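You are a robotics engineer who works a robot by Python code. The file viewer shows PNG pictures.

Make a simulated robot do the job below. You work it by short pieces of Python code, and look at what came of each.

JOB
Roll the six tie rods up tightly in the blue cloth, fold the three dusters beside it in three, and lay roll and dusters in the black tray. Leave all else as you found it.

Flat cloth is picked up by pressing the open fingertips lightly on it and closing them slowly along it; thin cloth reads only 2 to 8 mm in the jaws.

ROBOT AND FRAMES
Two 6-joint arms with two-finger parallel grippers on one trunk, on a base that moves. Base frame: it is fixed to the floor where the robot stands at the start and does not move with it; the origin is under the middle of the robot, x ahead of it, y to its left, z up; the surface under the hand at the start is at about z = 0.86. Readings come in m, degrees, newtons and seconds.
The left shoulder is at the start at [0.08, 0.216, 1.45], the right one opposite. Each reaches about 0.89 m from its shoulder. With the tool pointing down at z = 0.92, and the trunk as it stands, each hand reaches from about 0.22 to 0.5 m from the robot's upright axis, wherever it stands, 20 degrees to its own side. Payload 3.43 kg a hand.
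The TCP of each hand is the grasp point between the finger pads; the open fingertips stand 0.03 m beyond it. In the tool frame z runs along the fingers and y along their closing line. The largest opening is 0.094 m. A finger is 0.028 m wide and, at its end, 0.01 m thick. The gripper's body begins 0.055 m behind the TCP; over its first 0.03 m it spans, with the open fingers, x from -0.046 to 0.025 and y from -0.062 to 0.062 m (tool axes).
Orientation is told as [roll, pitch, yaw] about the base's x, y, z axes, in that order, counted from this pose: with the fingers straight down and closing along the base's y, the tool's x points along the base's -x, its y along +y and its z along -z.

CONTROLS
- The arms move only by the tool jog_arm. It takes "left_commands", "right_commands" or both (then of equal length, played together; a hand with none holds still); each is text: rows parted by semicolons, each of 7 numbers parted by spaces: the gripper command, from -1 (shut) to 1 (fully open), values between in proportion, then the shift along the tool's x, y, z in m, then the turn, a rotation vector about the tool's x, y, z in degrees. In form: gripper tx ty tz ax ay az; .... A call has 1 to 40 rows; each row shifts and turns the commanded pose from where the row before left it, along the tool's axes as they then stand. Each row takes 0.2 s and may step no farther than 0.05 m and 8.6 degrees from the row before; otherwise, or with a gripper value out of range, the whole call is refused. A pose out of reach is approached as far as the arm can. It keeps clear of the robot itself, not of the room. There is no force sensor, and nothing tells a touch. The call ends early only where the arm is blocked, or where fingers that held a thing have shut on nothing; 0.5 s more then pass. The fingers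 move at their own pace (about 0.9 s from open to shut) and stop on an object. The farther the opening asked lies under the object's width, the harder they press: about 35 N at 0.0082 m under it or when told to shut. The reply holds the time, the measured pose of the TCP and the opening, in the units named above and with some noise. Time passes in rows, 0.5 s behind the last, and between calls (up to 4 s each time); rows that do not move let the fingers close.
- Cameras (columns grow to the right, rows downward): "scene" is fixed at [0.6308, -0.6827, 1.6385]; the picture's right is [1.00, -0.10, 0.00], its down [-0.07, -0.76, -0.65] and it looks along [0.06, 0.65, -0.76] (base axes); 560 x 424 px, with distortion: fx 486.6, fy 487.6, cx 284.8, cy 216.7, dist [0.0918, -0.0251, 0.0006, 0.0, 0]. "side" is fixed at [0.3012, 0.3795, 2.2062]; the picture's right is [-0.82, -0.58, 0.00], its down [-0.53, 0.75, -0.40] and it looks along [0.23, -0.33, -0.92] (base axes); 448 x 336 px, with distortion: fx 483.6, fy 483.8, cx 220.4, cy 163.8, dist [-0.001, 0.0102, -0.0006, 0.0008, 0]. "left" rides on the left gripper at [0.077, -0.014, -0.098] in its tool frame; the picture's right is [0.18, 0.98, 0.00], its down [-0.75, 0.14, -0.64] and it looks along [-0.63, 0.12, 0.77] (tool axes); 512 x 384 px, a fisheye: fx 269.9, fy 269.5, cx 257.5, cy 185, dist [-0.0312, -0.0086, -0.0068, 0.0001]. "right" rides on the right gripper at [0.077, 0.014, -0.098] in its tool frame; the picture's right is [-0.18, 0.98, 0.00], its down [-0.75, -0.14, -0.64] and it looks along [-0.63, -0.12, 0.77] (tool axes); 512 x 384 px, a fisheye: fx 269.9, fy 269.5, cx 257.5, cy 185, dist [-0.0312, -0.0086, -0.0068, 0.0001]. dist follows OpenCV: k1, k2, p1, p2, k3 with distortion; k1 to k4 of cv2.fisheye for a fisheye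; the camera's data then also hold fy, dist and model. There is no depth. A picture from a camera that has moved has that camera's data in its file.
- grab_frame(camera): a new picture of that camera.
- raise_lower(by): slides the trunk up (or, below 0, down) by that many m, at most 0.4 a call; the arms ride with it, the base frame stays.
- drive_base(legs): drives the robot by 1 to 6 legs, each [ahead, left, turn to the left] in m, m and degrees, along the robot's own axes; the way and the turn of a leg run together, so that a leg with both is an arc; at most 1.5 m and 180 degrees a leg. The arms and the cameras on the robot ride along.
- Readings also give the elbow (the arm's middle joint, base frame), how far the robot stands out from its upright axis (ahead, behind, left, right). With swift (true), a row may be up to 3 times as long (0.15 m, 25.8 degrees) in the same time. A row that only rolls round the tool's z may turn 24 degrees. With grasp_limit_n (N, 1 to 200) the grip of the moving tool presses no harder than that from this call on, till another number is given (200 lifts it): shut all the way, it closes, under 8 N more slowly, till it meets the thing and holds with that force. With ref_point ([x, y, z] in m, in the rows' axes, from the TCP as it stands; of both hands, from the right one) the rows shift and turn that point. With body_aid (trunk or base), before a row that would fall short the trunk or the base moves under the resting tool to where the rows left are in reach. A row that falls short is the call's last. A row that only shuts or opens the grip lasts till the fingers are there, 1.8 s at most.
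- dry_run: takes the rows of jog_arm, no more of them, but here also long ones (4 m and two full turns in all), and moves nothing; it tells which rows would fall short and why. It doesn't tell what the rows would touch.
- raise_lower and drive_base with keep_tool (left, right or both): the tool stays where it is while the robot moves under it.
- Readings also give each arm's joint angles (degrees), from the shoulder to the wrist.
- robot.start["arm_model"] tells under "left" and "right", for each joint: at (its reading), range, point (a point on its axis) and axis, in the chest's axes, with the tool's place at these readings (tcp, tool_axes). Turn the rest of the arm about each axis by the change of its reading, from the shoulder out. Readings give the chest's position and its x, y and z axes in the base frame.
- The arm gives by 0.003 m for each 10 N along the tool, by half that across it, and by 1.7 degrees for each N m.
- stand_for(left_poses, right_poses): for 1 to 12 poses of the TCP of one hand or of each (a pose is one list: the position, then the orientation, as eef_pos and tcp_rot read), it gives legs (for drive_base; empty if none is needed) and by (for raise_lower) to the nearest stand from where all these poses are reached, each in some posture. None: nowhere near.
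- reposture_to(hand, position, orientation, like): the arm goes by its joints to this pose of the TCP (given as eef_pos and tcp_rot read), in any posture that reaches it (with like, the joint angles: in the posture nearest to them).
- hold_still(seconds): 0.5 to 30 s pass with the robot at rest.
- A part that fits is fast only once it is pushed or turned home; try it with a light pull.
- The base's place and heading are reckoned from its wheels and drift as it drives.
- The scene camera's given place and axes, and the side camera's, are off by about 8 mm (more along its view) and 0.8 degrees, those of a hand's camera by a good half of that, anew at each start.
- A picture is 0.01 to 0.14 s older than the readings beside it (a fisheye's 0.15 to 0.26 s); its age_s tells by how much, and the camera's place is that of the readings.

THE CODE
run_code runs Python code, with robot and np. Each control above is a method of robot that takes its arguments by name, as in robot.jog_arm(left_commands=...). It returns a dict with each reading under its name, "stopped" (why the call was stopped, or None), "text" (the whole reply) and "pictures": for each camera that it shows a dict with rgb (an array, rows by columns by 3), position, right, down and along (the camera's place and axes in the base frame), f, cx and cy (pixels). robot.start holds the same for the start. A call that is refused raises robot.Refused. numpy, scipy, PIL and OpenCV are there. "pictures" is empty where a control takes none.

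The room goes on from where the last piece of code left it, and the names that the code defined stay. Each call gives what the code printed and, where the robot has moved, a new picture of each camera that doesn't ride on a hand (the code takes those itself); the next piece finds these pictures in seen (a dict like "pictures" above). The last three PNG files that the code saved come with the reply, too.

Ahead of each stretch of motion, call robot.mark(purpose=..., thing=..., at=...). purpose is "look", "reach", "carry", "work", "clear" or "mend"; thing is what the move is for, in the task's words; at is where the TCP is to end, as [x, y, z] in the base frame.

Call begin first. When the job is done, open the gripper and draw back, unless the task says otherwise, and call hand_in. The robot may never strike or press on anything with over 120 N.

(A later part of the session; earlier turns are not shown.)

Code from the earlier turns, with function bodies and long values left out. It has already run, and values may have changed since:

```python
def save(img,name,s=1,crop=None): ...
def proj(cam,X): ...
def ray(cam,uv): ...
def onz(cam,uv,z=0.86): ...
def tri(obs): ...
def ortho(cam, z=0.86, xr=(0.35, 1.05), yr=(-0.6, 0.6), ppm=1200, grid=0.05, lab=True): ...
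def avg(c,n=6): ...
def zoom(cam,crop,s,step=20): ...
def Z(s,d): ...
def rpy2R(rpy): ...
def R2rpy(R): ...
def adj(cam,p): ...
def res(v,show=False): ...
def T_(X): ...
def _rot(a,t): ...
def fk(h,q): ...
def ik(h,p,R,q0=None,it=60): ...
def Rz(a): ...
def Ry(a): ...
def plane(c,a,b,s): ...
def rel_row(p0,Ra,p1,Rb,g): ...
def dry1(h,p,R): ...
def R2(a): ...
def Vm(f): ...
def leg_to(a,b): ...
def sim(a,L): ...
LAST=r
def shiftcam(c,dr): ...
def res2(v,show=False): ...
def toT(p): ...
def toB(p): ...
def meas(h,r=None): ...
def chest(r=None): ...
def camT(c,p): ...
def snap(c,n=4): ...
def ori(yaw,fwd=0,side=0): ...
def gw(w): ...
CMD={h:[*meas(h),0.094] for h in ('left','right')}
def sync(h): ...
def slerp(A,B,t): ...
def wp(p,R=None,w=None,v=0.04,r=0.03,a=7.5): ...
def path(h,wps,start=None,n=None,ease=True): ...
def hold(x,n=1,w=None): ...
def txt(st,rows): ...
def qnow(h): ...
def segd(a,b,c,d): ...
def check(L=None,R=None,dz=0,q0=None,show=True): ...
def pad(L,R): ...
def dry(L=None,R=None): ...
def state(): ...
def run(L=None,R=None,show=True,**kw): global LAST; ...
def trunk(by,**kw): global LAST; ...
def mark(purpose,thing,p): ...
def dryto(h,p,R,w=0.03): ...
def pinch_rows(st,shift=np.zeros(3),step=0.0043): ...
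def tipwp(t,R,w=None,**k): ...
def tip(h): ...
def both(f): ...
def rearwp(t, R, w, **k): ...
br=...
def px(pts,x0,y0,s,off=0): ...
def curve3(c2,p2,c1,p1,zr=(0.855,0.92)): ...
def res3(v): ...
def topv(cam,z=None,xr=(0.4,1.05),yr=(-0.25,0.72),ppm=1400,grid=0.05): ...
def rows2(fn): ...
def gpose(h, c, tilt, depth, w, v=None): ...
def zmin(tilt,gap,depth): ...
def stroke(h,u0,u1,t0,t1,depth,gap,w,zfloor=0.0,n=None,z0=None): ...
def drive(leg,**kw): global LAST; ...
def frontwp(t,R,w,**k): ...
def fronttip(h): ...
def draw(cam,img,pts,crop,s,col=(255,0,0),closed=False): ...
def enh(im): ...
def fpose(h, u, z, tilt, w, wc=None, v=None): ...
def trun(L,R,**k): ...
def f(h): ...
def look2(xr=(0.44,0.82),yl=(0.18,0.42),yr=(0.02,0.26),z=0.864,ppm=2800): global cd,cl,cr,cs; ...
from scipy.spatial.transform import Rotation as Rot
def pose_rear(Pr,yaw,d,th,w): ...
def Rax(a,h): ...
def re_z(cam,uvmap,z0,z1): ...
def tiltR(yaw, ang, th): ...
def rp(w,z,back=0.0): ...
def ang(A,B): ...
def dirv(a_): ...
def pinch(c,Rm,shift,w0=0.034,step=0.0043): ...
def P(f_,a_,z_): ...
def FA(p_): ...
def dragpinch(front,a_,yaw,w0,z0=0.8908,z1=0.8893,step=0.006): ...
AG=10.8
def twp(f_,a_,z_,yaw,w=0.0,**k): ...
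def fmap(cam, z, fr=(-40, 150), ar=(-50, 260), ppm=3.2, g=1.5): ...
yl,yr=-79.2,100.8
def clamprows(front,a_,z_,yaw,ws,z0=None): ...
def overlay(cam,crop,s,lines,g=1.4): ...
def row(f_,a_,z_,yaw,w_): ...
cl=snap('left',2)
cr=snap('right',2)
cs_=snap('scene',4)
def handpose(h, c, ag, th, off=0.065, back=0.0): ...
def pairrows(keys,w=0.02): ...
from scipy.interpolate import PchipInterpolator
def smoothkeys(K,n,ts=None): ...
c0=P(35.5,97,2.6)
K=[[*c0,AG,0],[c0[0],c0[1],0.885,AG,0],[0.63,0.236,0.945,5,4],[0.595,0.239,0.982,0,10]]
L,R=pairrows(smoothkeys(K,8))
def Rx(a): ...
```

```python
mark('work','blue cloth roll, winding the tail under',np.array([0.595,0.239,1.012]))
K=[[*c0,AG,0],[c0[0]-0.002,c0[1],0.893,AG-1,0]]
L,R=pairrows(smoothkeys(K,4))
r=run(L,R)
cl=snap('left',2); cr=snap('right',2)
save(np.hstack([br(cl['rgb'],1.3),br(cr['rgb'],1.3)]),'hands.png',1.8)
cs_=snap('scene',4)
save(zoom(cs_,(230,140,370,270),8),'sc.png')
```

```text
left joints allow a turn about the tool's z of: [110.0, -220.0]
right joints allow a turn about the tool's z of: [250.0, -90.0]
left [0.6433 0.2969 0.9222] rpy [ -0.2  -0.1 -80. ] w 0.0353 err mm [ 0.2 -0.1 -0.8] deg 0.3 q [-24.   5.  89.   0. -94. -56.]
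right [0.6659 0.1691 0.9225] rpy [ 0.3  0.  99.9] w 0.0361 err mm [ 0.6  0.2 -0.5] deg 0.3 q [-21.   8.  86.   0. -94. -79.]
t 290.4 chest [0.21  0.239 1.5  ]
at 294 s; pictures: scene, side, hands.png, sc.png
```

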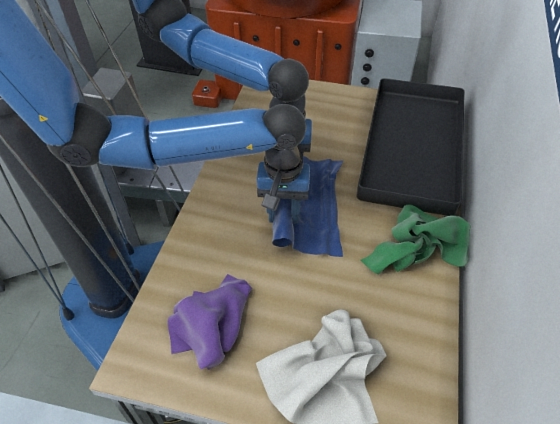

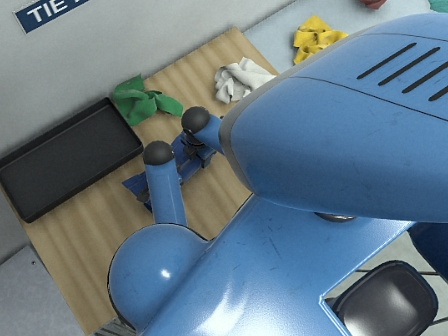

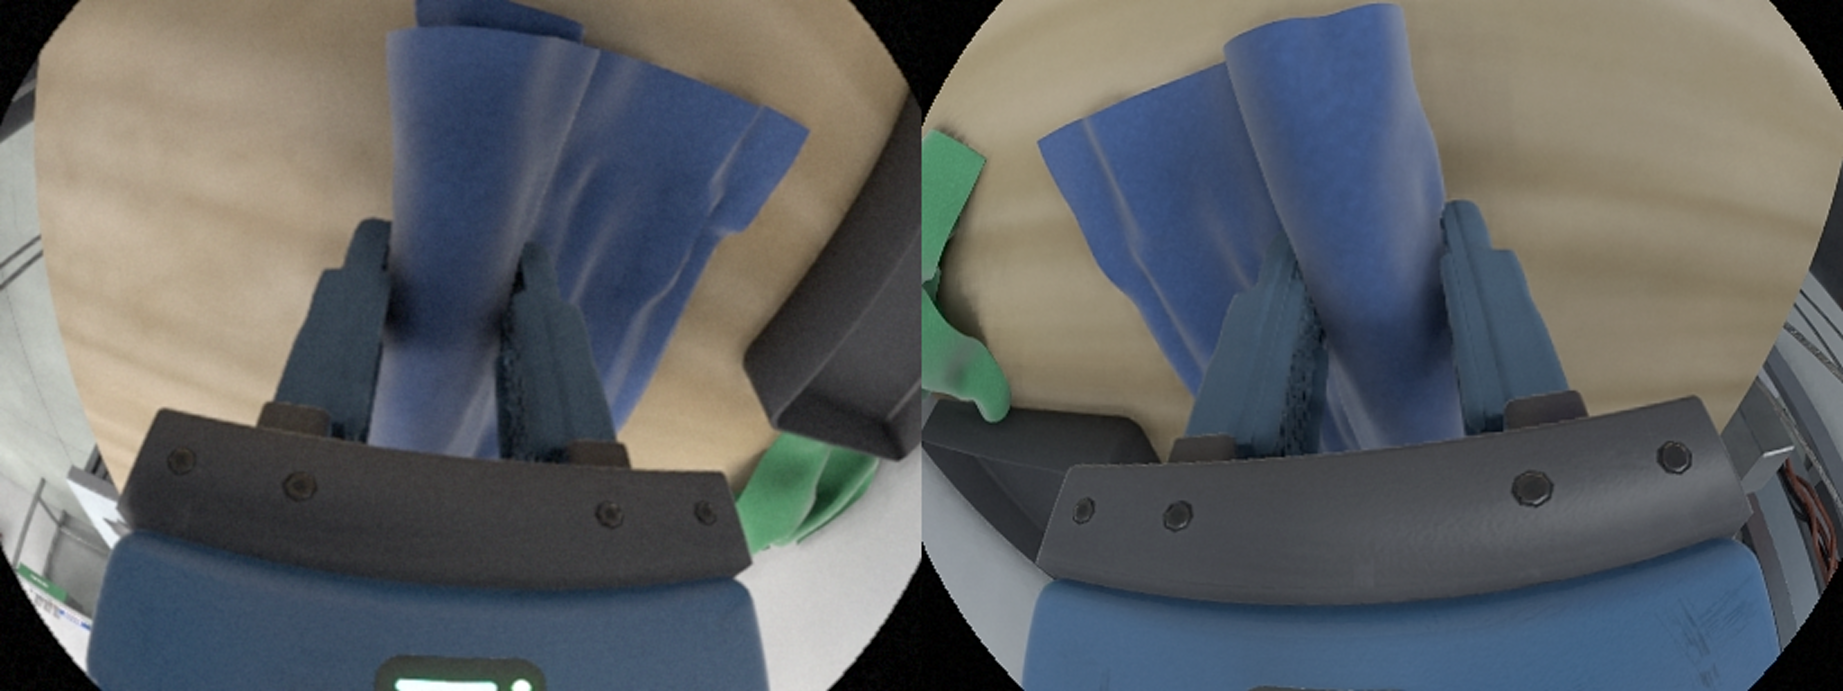

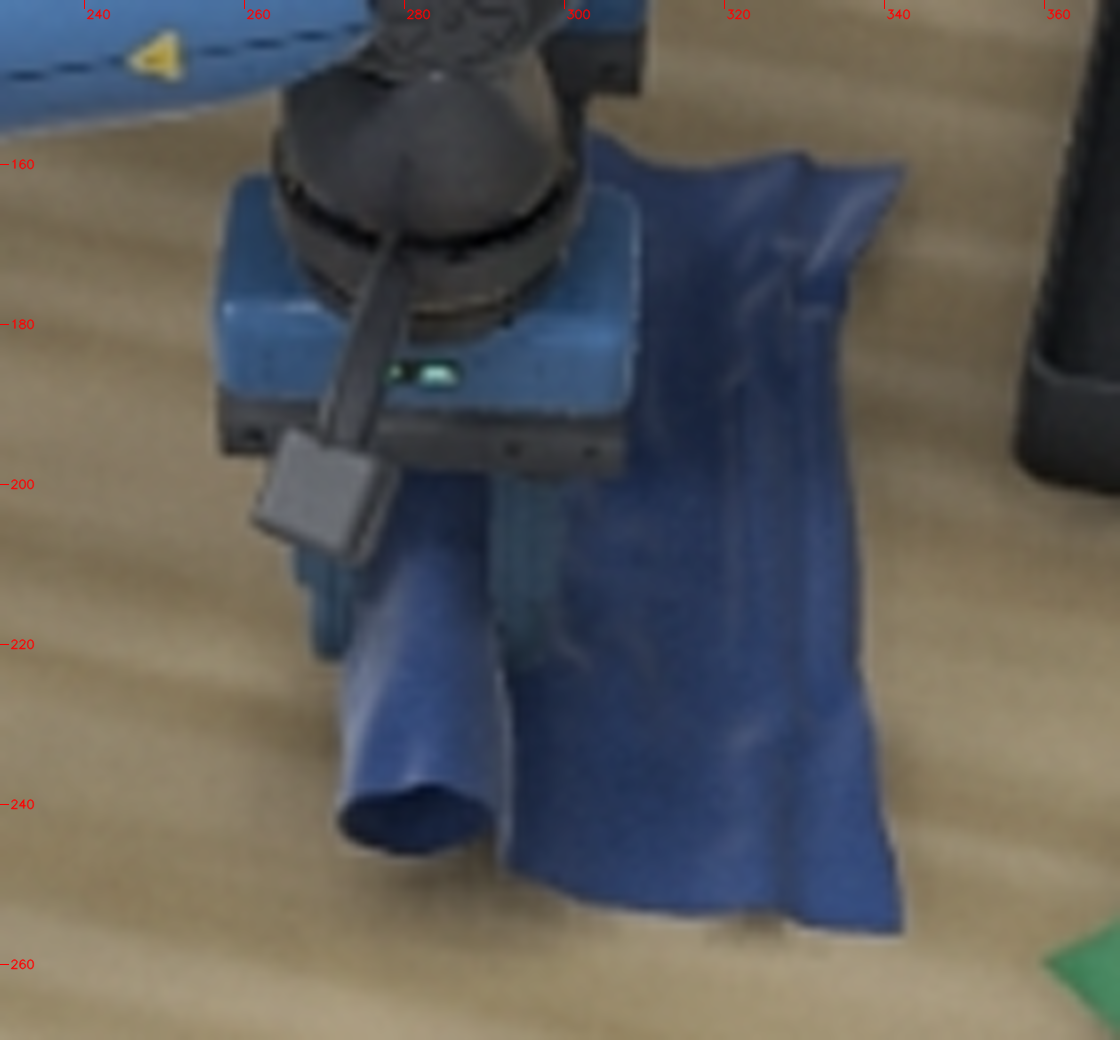

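```python
g=robot.grab_frame(camera='scene')
print([ (k,g[k]) for k in g if 'width' in k or k=='time'])
print(g['text'][:300])
```

```text
[]
taken
at 299 s; pictures: none, as the robot has not moved
```

```python
c1=np.array([c0[0]-0.002,c0[1],0.893])
K=[[*c1,AG-1,0],[0.63,0.236,0.945,5,4],[0.595,0.239,0.982,0,10]]
L,R=pairrows(smoothkeys(K,6))
r=run(L,R)
wl,wr=LAST['left_width'],LAST['right_width']
pic1=robot.grab_frame(camera='scene')['pictures']['scene']['rgb']
if min(wl,wr)>0.0315:
    drive([0,0.12,20]); sync('left'); sync('right')
    wl,wr=LAST['left_width'],LAST['right_width']
pl_,Rl_=CMD['left'][:2]; pr_,Rr_=CMD['right'][:2]
cm=(pl_+pr_)/2+0.03*(Rl_[:,2]+Rr_[:,2])/2
d_=pl_-pr_; ag2=np.degrees(np.arctan2(d_[1],d_[0]))-90; fd=np.array([np.cos(np.radians(ag2)),np.sin(np.radians(ag2)),0])
print('mid',cm,ag2,np.linalg.norm(d_),d_[2])
def kk(dx,z_,th): 
    q=cm+fd*dx/1000; return [q[0],q[1],0.861+z_/1000,ag2,th]
K=[[*cm,ag2,10],kk(35,88,7),kk(80,50,3),kk(120,18,0),kk(137,8,0),kk(142,2.6,0)]
L,R=pairrows(smoothkeys(K,12,[0,0.22,0.48,0.74,0.9,1.0]))
c2=np.array(K[-1][:3])
mark('work','blue cloth roll, winding the tail under',c2+[0,0,0.03])
pic2=robot.grab_frame(camera='scene')['pictures']['scene']['rgb']
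r=run(L,R)
cl=snap('left',1); cr=snap('right',1)
save(np.hstack([br(cl['rgb'],1.3),br(cr['rgb'],1.3)]),'hands.png',1.8)
cs_=snap('scene',2)
save(np.hstack([pic1[40:260,180:380],pic2[40:260,180:380],cs_['rgb'][40:260,180:380]]),'sc.png',3)
```

```text
left joints allow a turn about the tool's z of: [110.0, -230.0]
right joints allow a turn about the tool's z of: [230.0, -110.0]
left [0.5897 0.3045 1.0118] rpy [  9.8  -0.3 -89.9] w 0.0353 err mm [-0.1  0.5  0.3] deg 0.4 q [ -29.   -7.  118.   -5. -102.  -62.]
right [0.5903 0.1744 1.0119] rpy [-9.7 -0.1 90.1] w 0.0361 err mm [0.5 0.4 0.4] deg 0.3 q [ -30.   -6.  118.   -5. -102.  -62.]
t 304.5 chest [0.21  0.239 1.5  ]
left [0.5239 0.5471 1.0115] rpy [  9.7  -0.3 -70.2] w 0.0353 err mm [-65.9 243.1  -0. ] deg 19.8 q [ -29.   -7.  118.   -5. -102.  -62.]
right [0.5681 0.4247 1.0117] rpy [ -9.7  -0.1 109.7] w 0.0361 err mm [-21.7 250.7   0.2] deg 19.7 q [ -30.   -7.  118.   -5. -102.  -62.]
t 309.5 chest [0.188 0.358 1.5  ]
mid [0.5508 0.4876 0.982 ] 19.859918675237452 0.13011552559168324 -0.00019999999999997797
left joints allow a turn about the tool's z of: [100.0, -240.0]
right joints allow a turn about the tool's z of: [240.0, -100.0]
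left [0.6621 0.596  0.8953] rpy [  0.1  -0.1 -70.2] w 0.0353 err mm [-0.1 -0.9  1.7] deg 0.2 q [-18.  20.  63.   0. -84. -71.]
right [0.7059 0.4735 0.8946] rpy [ -0.2  -0.1 109.6] w 0.0361 err mm [-0.6 -1.2  1. ] deg 0.4 q [-19.  20.  63.   0. -83. -71.]
t 312.9 chest [0.187 0.356 1.5  ]
at 314 s; pictures: scene, side, hands.png, sc.png
```

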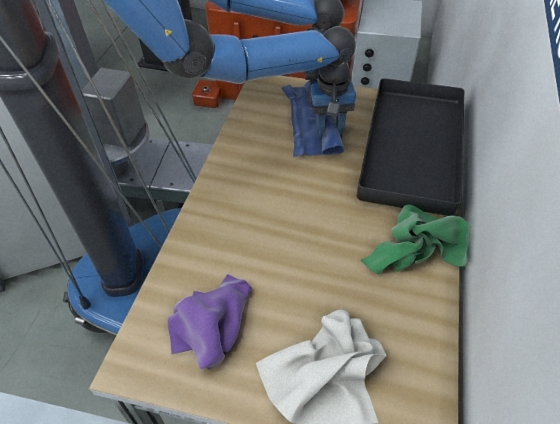

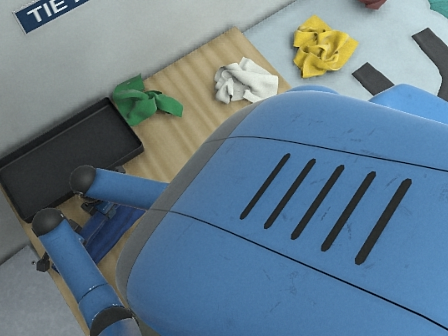

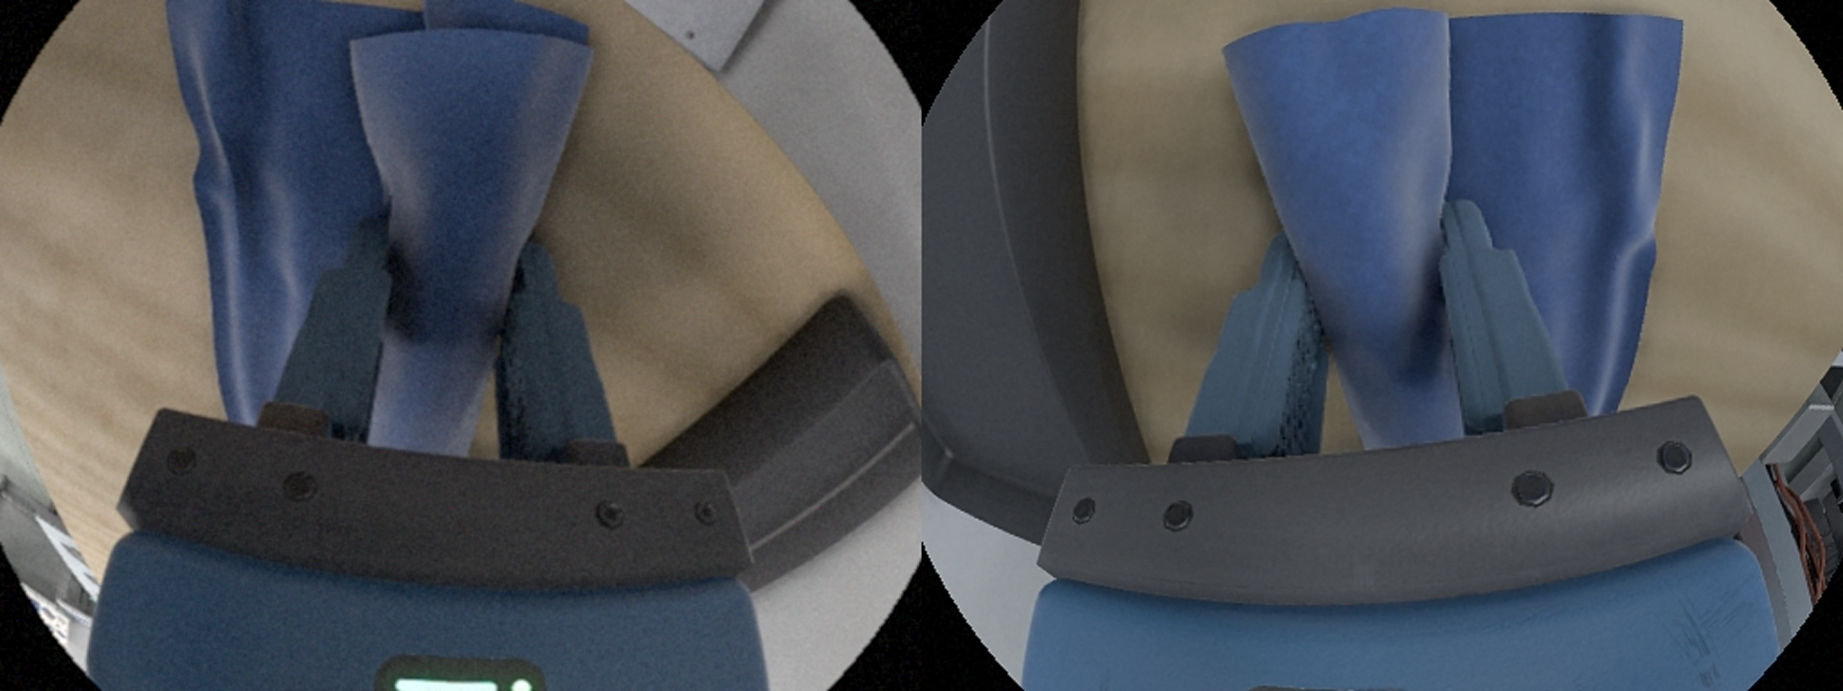

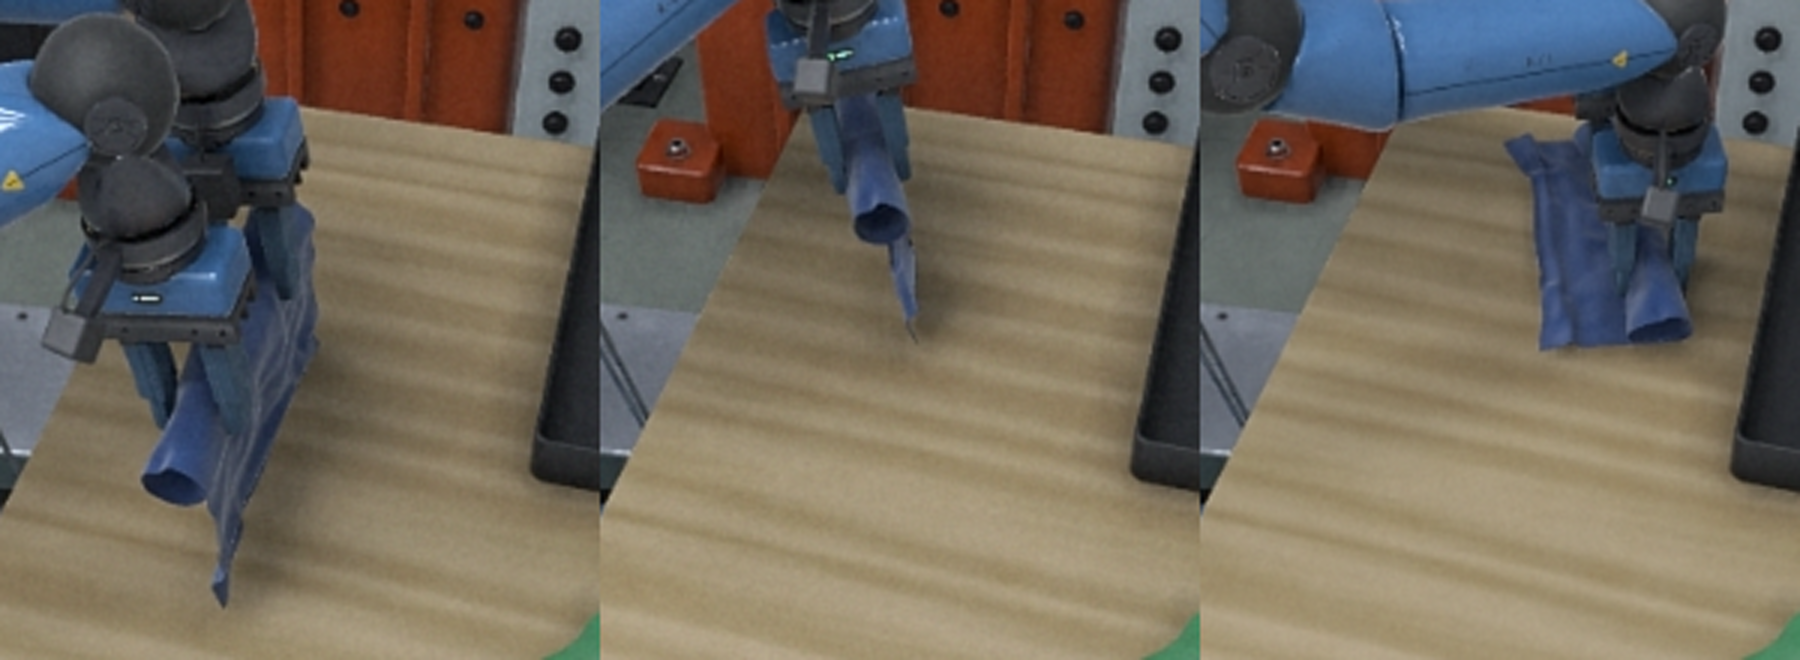

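```python
AG=ag2; fa=np.array([np.cos(np.radians(AG)),np.sin(np.radians(AG)),0]); aa=np.array([-fa[1],fa[0],0])
O2=np.array([c2[0],c2[1],0.861])-0.097*aa
yl,yr=AG-90,AG+90
print(FA(tip('left')),FA(tip('right')))
cl=snap('left',3); cr=snap('right',3)
save(np.hstack([fmap(cl,2,(-130,60),(100,290),4),fmap(cr,2,(-130,60),(-80,100),4)]),'m2.png')
cs_=snap('scene',6)
save(zoom(cs_,(270,70,370,170),10),'sc.png')
```

```text
[ -0.4 161.1   4.3] [-0.8 31.1  3.6]
at 314 s; pictures: m2.png, sc.png
```

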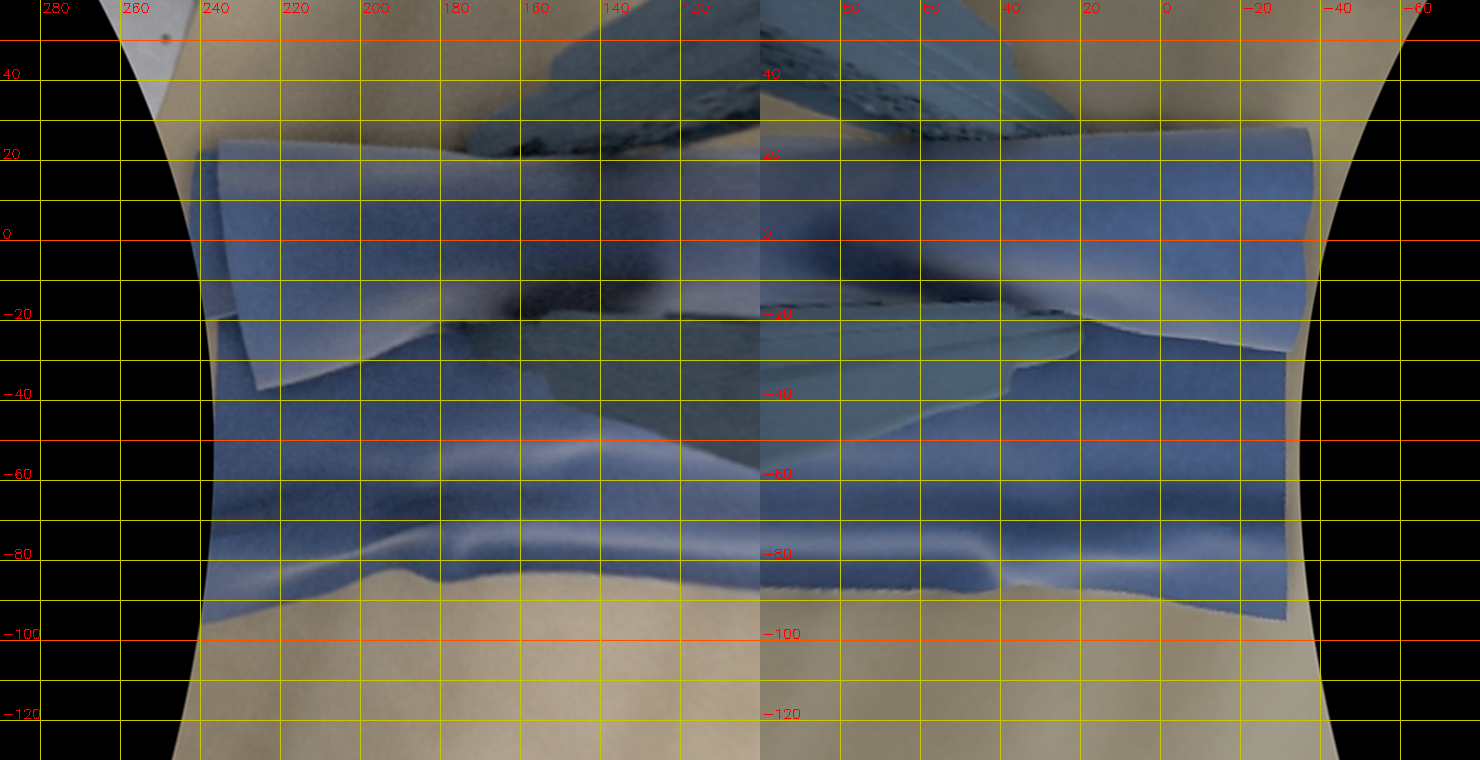

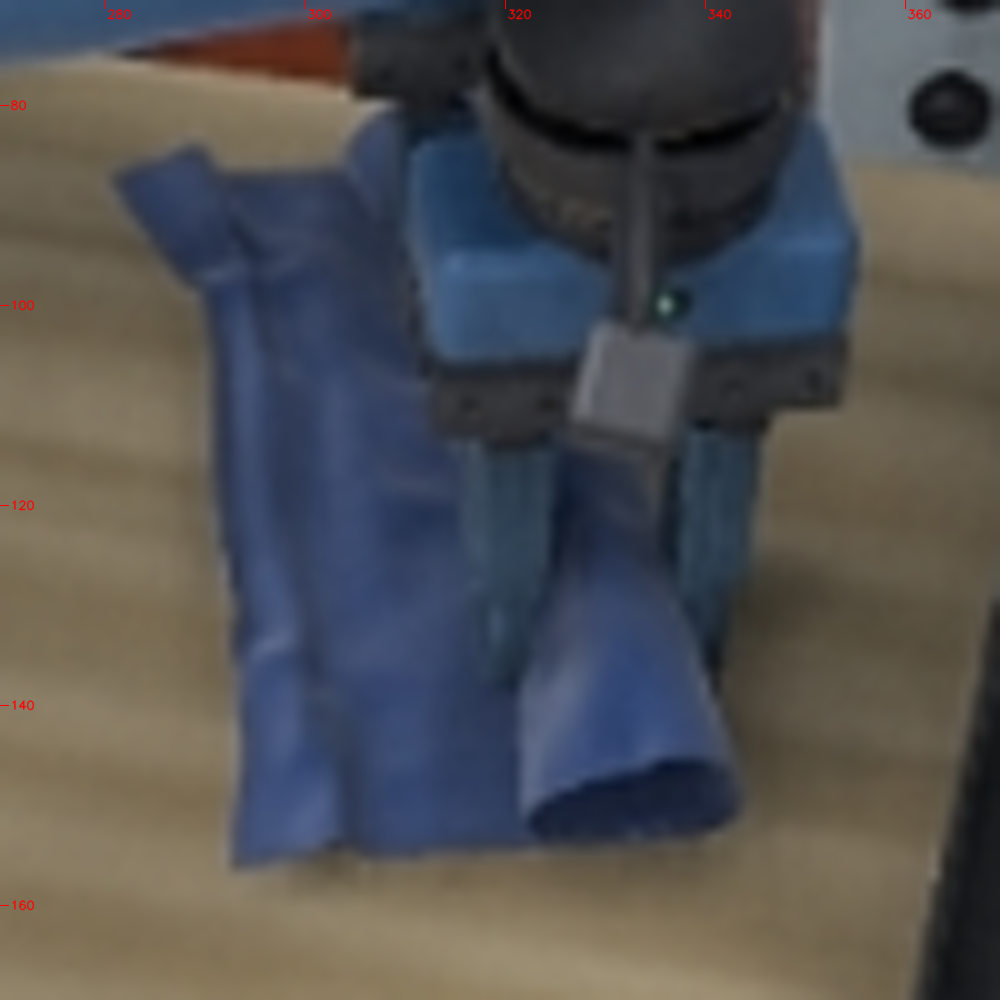

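```python
AH={'left':162,'right':32}
def rollpose(h,fc,zc,th,g,w,wgeo=37):
    # roll centre (fc,zc) mm, grip depth g, tilt th; keeps the lower fingertip off the bench
    s,c=np.sin(np.radians(th)),np.cos(np.radians(th))
    zmin=max((wgeo/2+11)*abs(s),(wgeo/2+20)*abs(s)-12*c)+1.8
    zt=max(zc-g*c,zmin); ft=fc+g*s
    p_,Rm=handpose(h,P(ft,AH[h],zt),AG,th,off=0)
    return [p_,Rm,w/1000]
def sm(n): 
    s=np.linspace(0,1,n+1)[1:]; return 0.6*s+0.4*(3*s**2-2*s**3)
def views(f0=-110,f1=60,z_=15):
    global cl,cr,cs_
    cl=snap('left',2); cr=snap('right',2); cs_=snap('scene',4)
    save(np.hstack([br(cl['rgb'],1.3),br(cr['rgb'],1.3)]),'hands.png',1.8)
    save(zoom(cs_,(255,65,365,170),9),'sc.png')
    save(np.hstack([fmap(cl,z_,(f0,f1),(100,290),4),fmap(cr,z_,(f0,f1),(-80,100),4)]),'m2.png')
mark('work','blue cloth roll, rolling it up',P(-3,162,45))
L=[rollpose('left',0,17,0,14,20)]*2
R=[rollpose('right',0,17,0,14,56),rollpose('right',0,17,0,14,56)]
for s in sm(7):
    L.append(rollpose('left',-13*s,17,48*s,14,20))
    R.append(rollpose('right',-14*s,17+3*s,-15*s,14-6*s,56,56))
check(L,R)
r=run(L,R)
views()
```

```text
left n 9 margins [ 78.  61.  61. 130.  32. 101.] bad [] maxstep 8 q end [-29.  -5.  85. -34. -41. -43.]
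right n 9 margins [ 88.  87.  45. 160.  23.  99.] bad [] maxstep 3 q end [-17.  30.  47.   4. -92. -73.]
arm clearance 0.026 at row 0
left joints allow a turn about the tool's z of: [130.0, -210.0]
right joints allow a turn about the tool's z of: [240.0, -90.0]
left [0.6389 0.5874 0.9051] rpy [ 47.9   0.4 -70.3] w 0.0353 err mm [ 0.  -1.1  0.3] deg 0.5 q [-29.  -5.  85. -34. -41. -43.]
right [0.6986 0.4705 0.9029] rpy [ 14.9  -0.3 109.7] w 0.0562 err mm [-0.  -1.3  0.6] deg 0.4 q [-17.  29.  49.   5. -92. -73.]
t 316.5 chest [0.188 0.357 1.5  ]
at 317 s; pictures: scene, side, hands.png, sc.png, m2.png
```

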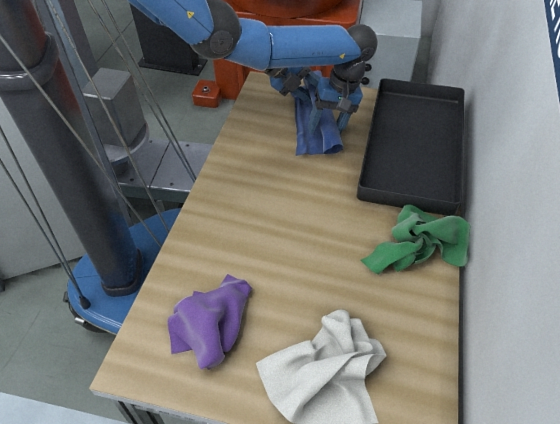

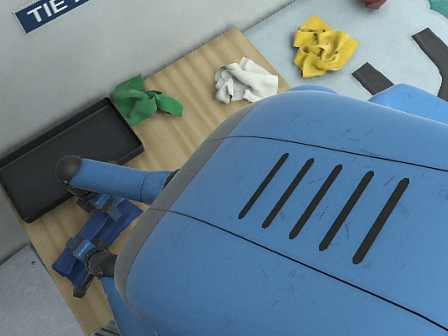

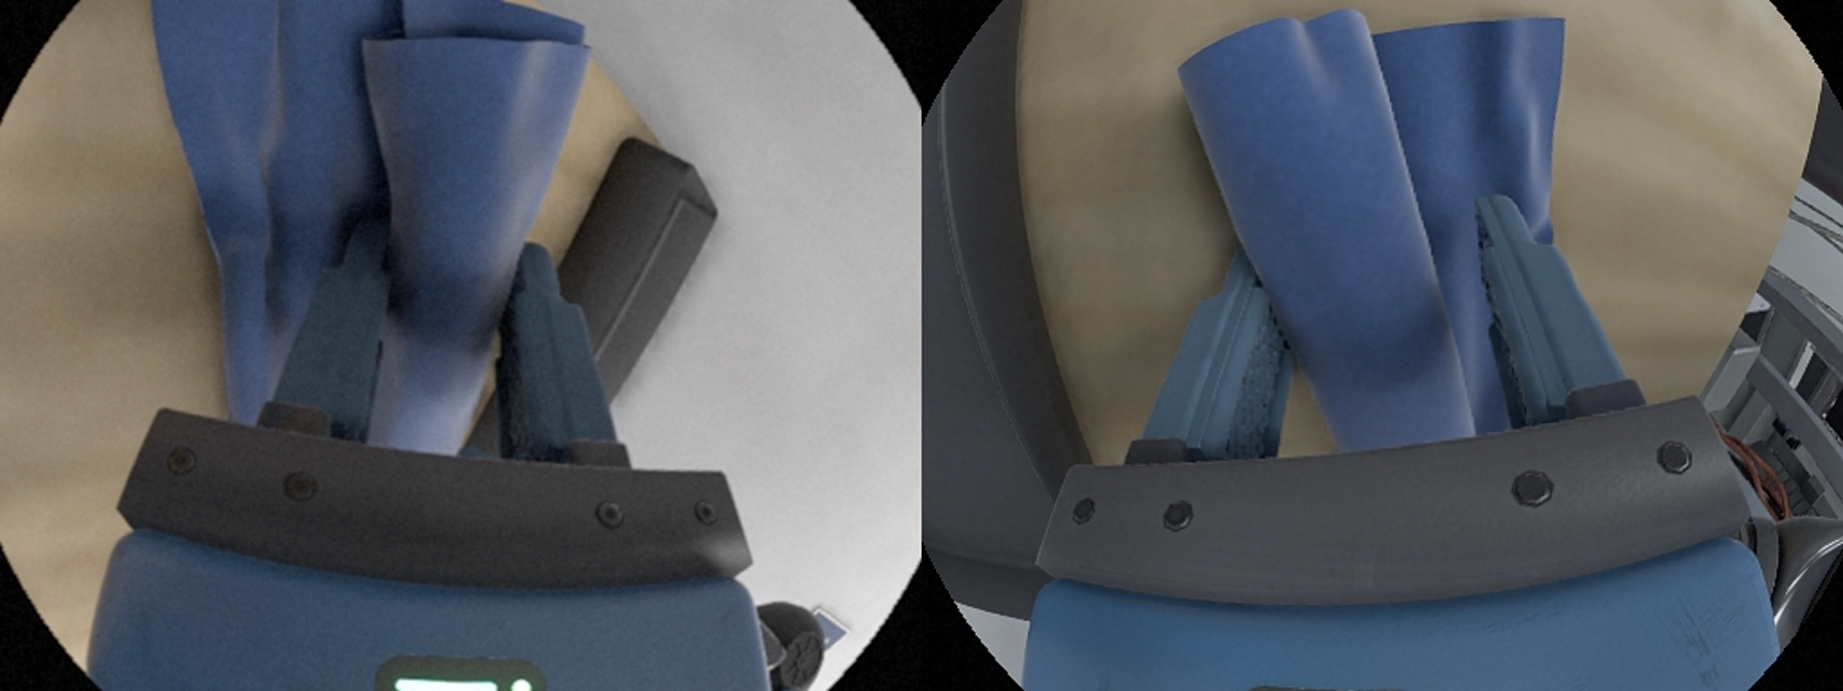

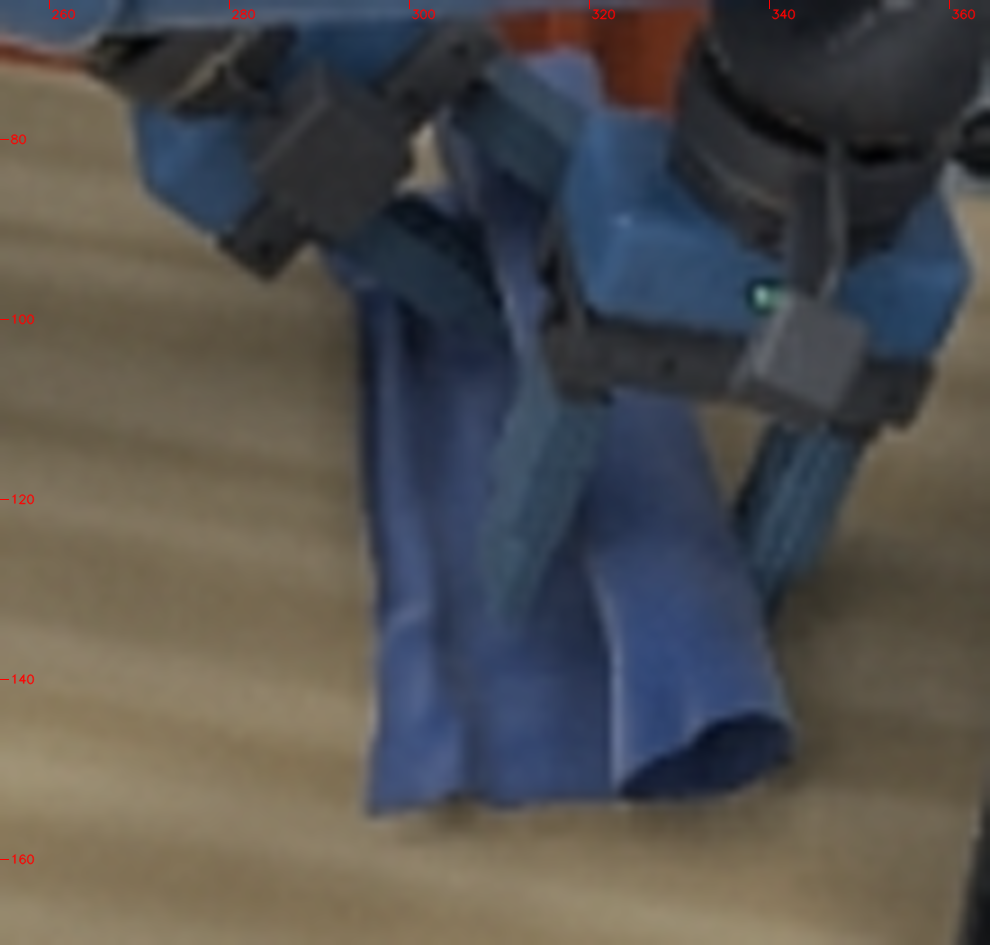

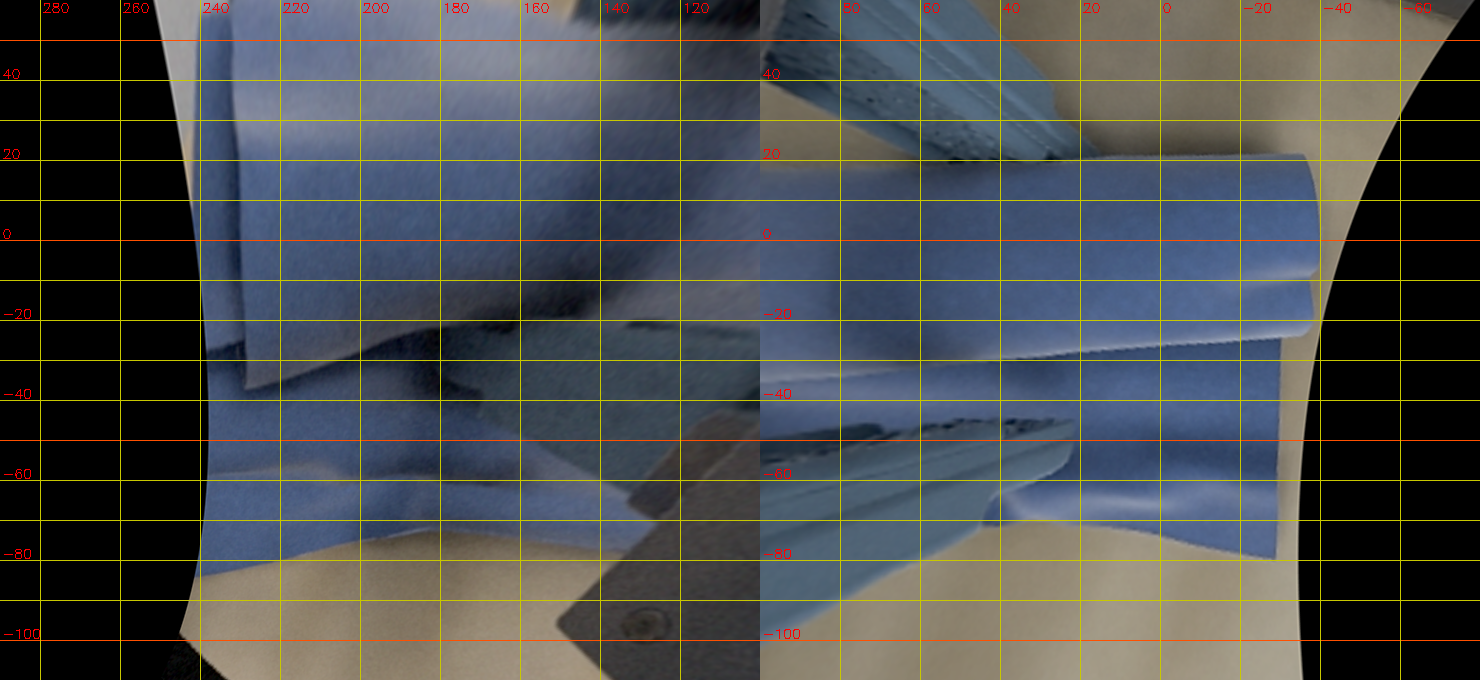

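```python
mark('work','blue cloth roll, rolling it up',P(-18,32,45))
lp=CMD['left']
R=[rollpose('right',-8,20,-15,8,46,52),rollpose('right',-7,20,-15,9,20,42),rollpose('right',-7,20,-15,9,20,42)]
L=[[lp[0],lp[1],0.02]]*3
r=run(L,R)
print(LAST['right_width'])
if 0.028<LAST['right_width']<0.05:
    L=[[lp[0],lp[1],0.042],rollpose('left',-17,17,47,14,56,48)]
    R=[R[-1]]*2
    for s in sm(9):
        R.append(rollpose('right',-7-18*s,20-2*s,-15+61*s,9,20,38))
        L.append(rollpose('left',-19-3*s,20,47-62*s,14-6*s,60,60))
    check(L,R)
    r=run(L,R)
views(-120,50)
```

```text
left joints allow a turn about the tool's z of: [130.0, -210.0]
right joints allow a turn about the tool's z of: [240.0, -90.0]
left [0.6386 0.5879 0.9044] rpy [ 48.2   0.1 -70.2] w 0.0353 err mm [-0.3 -0.6 -0.4] deg 0.2 q [-29.  -5.  85. -34. -40. -42.]
right [0.7055 0.4729 0.9019] rpy [ 15.   -0.3 109.7] w 0.041 err mm [ 0.6 -1.2  0.6] deg 0.4 q [-17.  32.  45.   4. -91. -74.]
t 317.7 chest [0.188 0.357 1.5  ]
0.041
left n 11 margins [ 78.  60.  49. 130.  21.  99.] bad [] maxstep 8 q end [-17.  28.  51.   4. -94. -73.]
right n 11 margins [ 77.  59.  42. 132.  24.  98.] bad [] maxstep 10 q end [-30.  -7.  88. -32. -43. -44.]
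arm clearance 0.029 at row 6
left joints allow a turn about the tool's z of: [100.0, -240.0]
right joints allow a turn about the tool's z of: [210.0, -120.0]
left [0.647  0.5906 0.9029] rpy [-15.1   0.2 -70.3] w 0.0597 err mm [ 0.  -0.8  0.5] deg 0.3 q [-17.  28.  52.   4. -94. -73.]
right [0.6684 0.46   0.9052] rpy [-46.1   0.2 110. ] w 0.0384 err mm [-0.3 -1.1 -0. ] deg 0.3 q [-30.  -7.  88. -32. -43. -44.]
t 320.8 chest [0.188 0.357 1.5  ]
at 321 s; pictures: scene, side, hands.png, sc.png, m2.png
```

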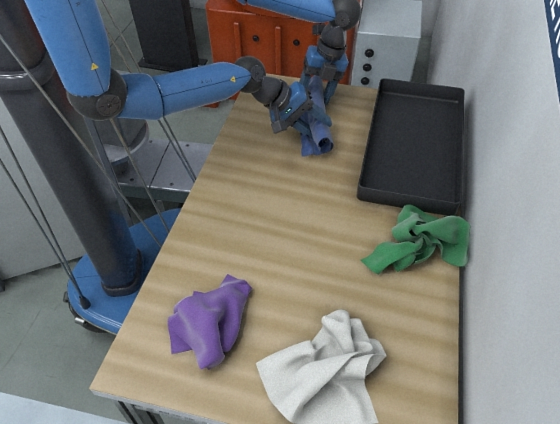

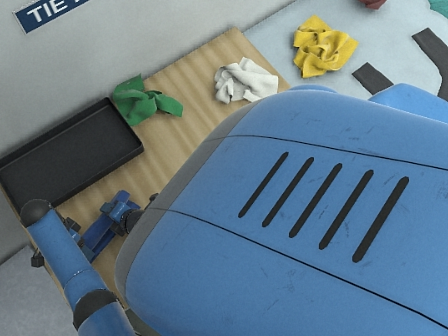

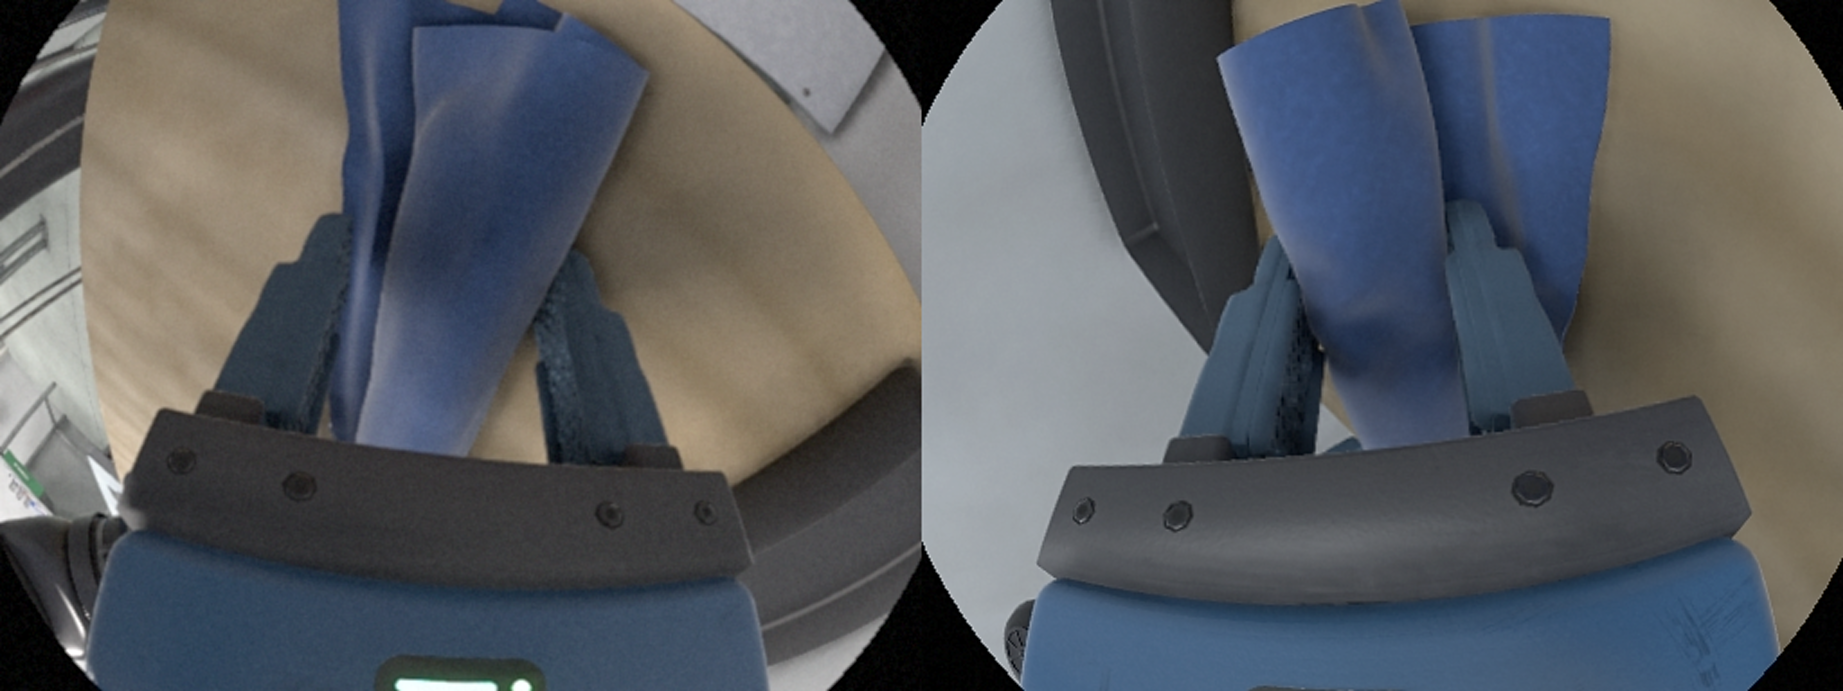

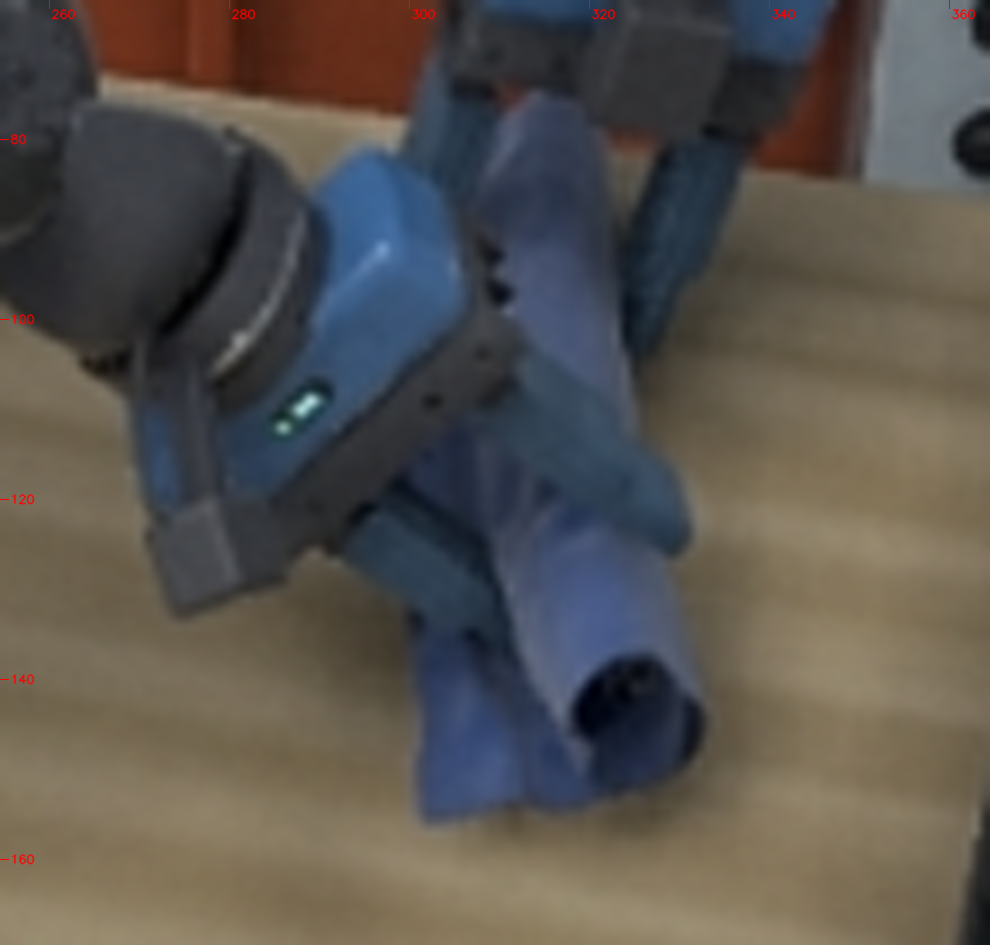

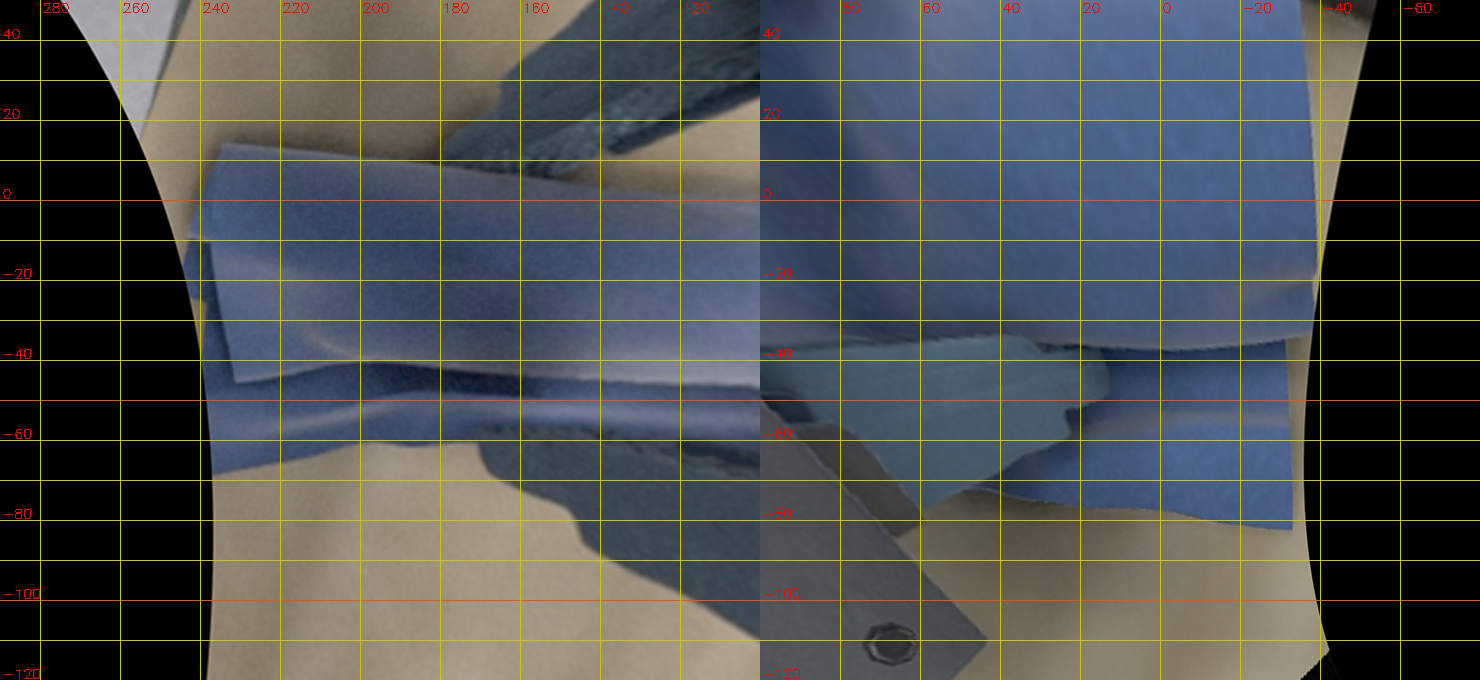

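```python
def step(h,fc,fo_old,fo_new,th1=47,adv=18,tho=46):
    o='right' if h=='left' else 'left'
    op=CMD[o]
    A=[rollpose(h,fc-1,20,-15,8,48,54),rollpose(h,fc,20,-15,9,20,42),rollpose(h,fc,20,-15,9,20,42)]
    B=[[op[0],op[1],0.02]]*3
    go=lambda A,B: run(A,B) if h=='left' else run(B,A)
    go(A,B)
    w_=LAST[h+'_width']; print('grip',w_)
    if not 0.028<w_<0.05: return False
    B=[[op[0],op[1],0.044],rollpose(o,fo_old-4,18,tho-1,9,58,50)]
    A=[A[-1]]*2
    for s in sm(9):
        A.append(rollpose(h,fc-adv*s,20-2*s,-15+(th1+15)*s,9,20,38))
        B.append(rollpose(o,fo_old-6+(fo_new-fo_old+6)*s,20,tho-1-(tho+14)*s,9-s,60,60))
    go(A,B); return True
mark('work','blue cloth roll, rolling it up',P(-29,162,45))
step('left',-18,-25,-32)
views(-130,40)
```

```text
left joints allow a turn about the tool's z of: [100.0, -240.0]
right joints allow a turn about the tool's z of: [210.0, -120.0]
left [0.6503 0.5914 0.9015] rpy [-15.1   0.2 -70.3] w 0.0433 err mm [-0.2 -1.3  0.2] deg 0.3 q [-17.  29.  50.   4. -93. -73.]
right [0.6686 0.46   0.9052] rpy [-46.1   0.2 110. ] w 0.0384 err mm [-0.1 -1.  -0. ] deg 0.3 q [-30.  -7.  88. -32. -43. -44.]
t 321.8 chest [0.188 0.357 1.5  ]
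grip 0.0433
left joints allow a turn about the tool's z of: [130.0, -210.0]
right joints allow a turn about the tool's z of: [240.0, -100.0]
left [0.6143 0.5787 0.9043] rpy [ 46.9   0.1 -70.4] w 0.0277 err mm [ 0.3 -0.8 -0.9] deg 0.3 q [-31.  -9.  89. -34. -43. -41.]
right [0.6818 0.4655 0.9025] rpy [ 14.9   0.1 110.1] w 0.0604 err mm [ 0.  -0.2  0.1] deg 0.3 q [-18.  26.  55.   4. -95. -73.]
t 325.0 chest [0.189 0.357 1.5  ]
at 325 s; pictures: scene, side, hands.png, sc.png, m2.png
```

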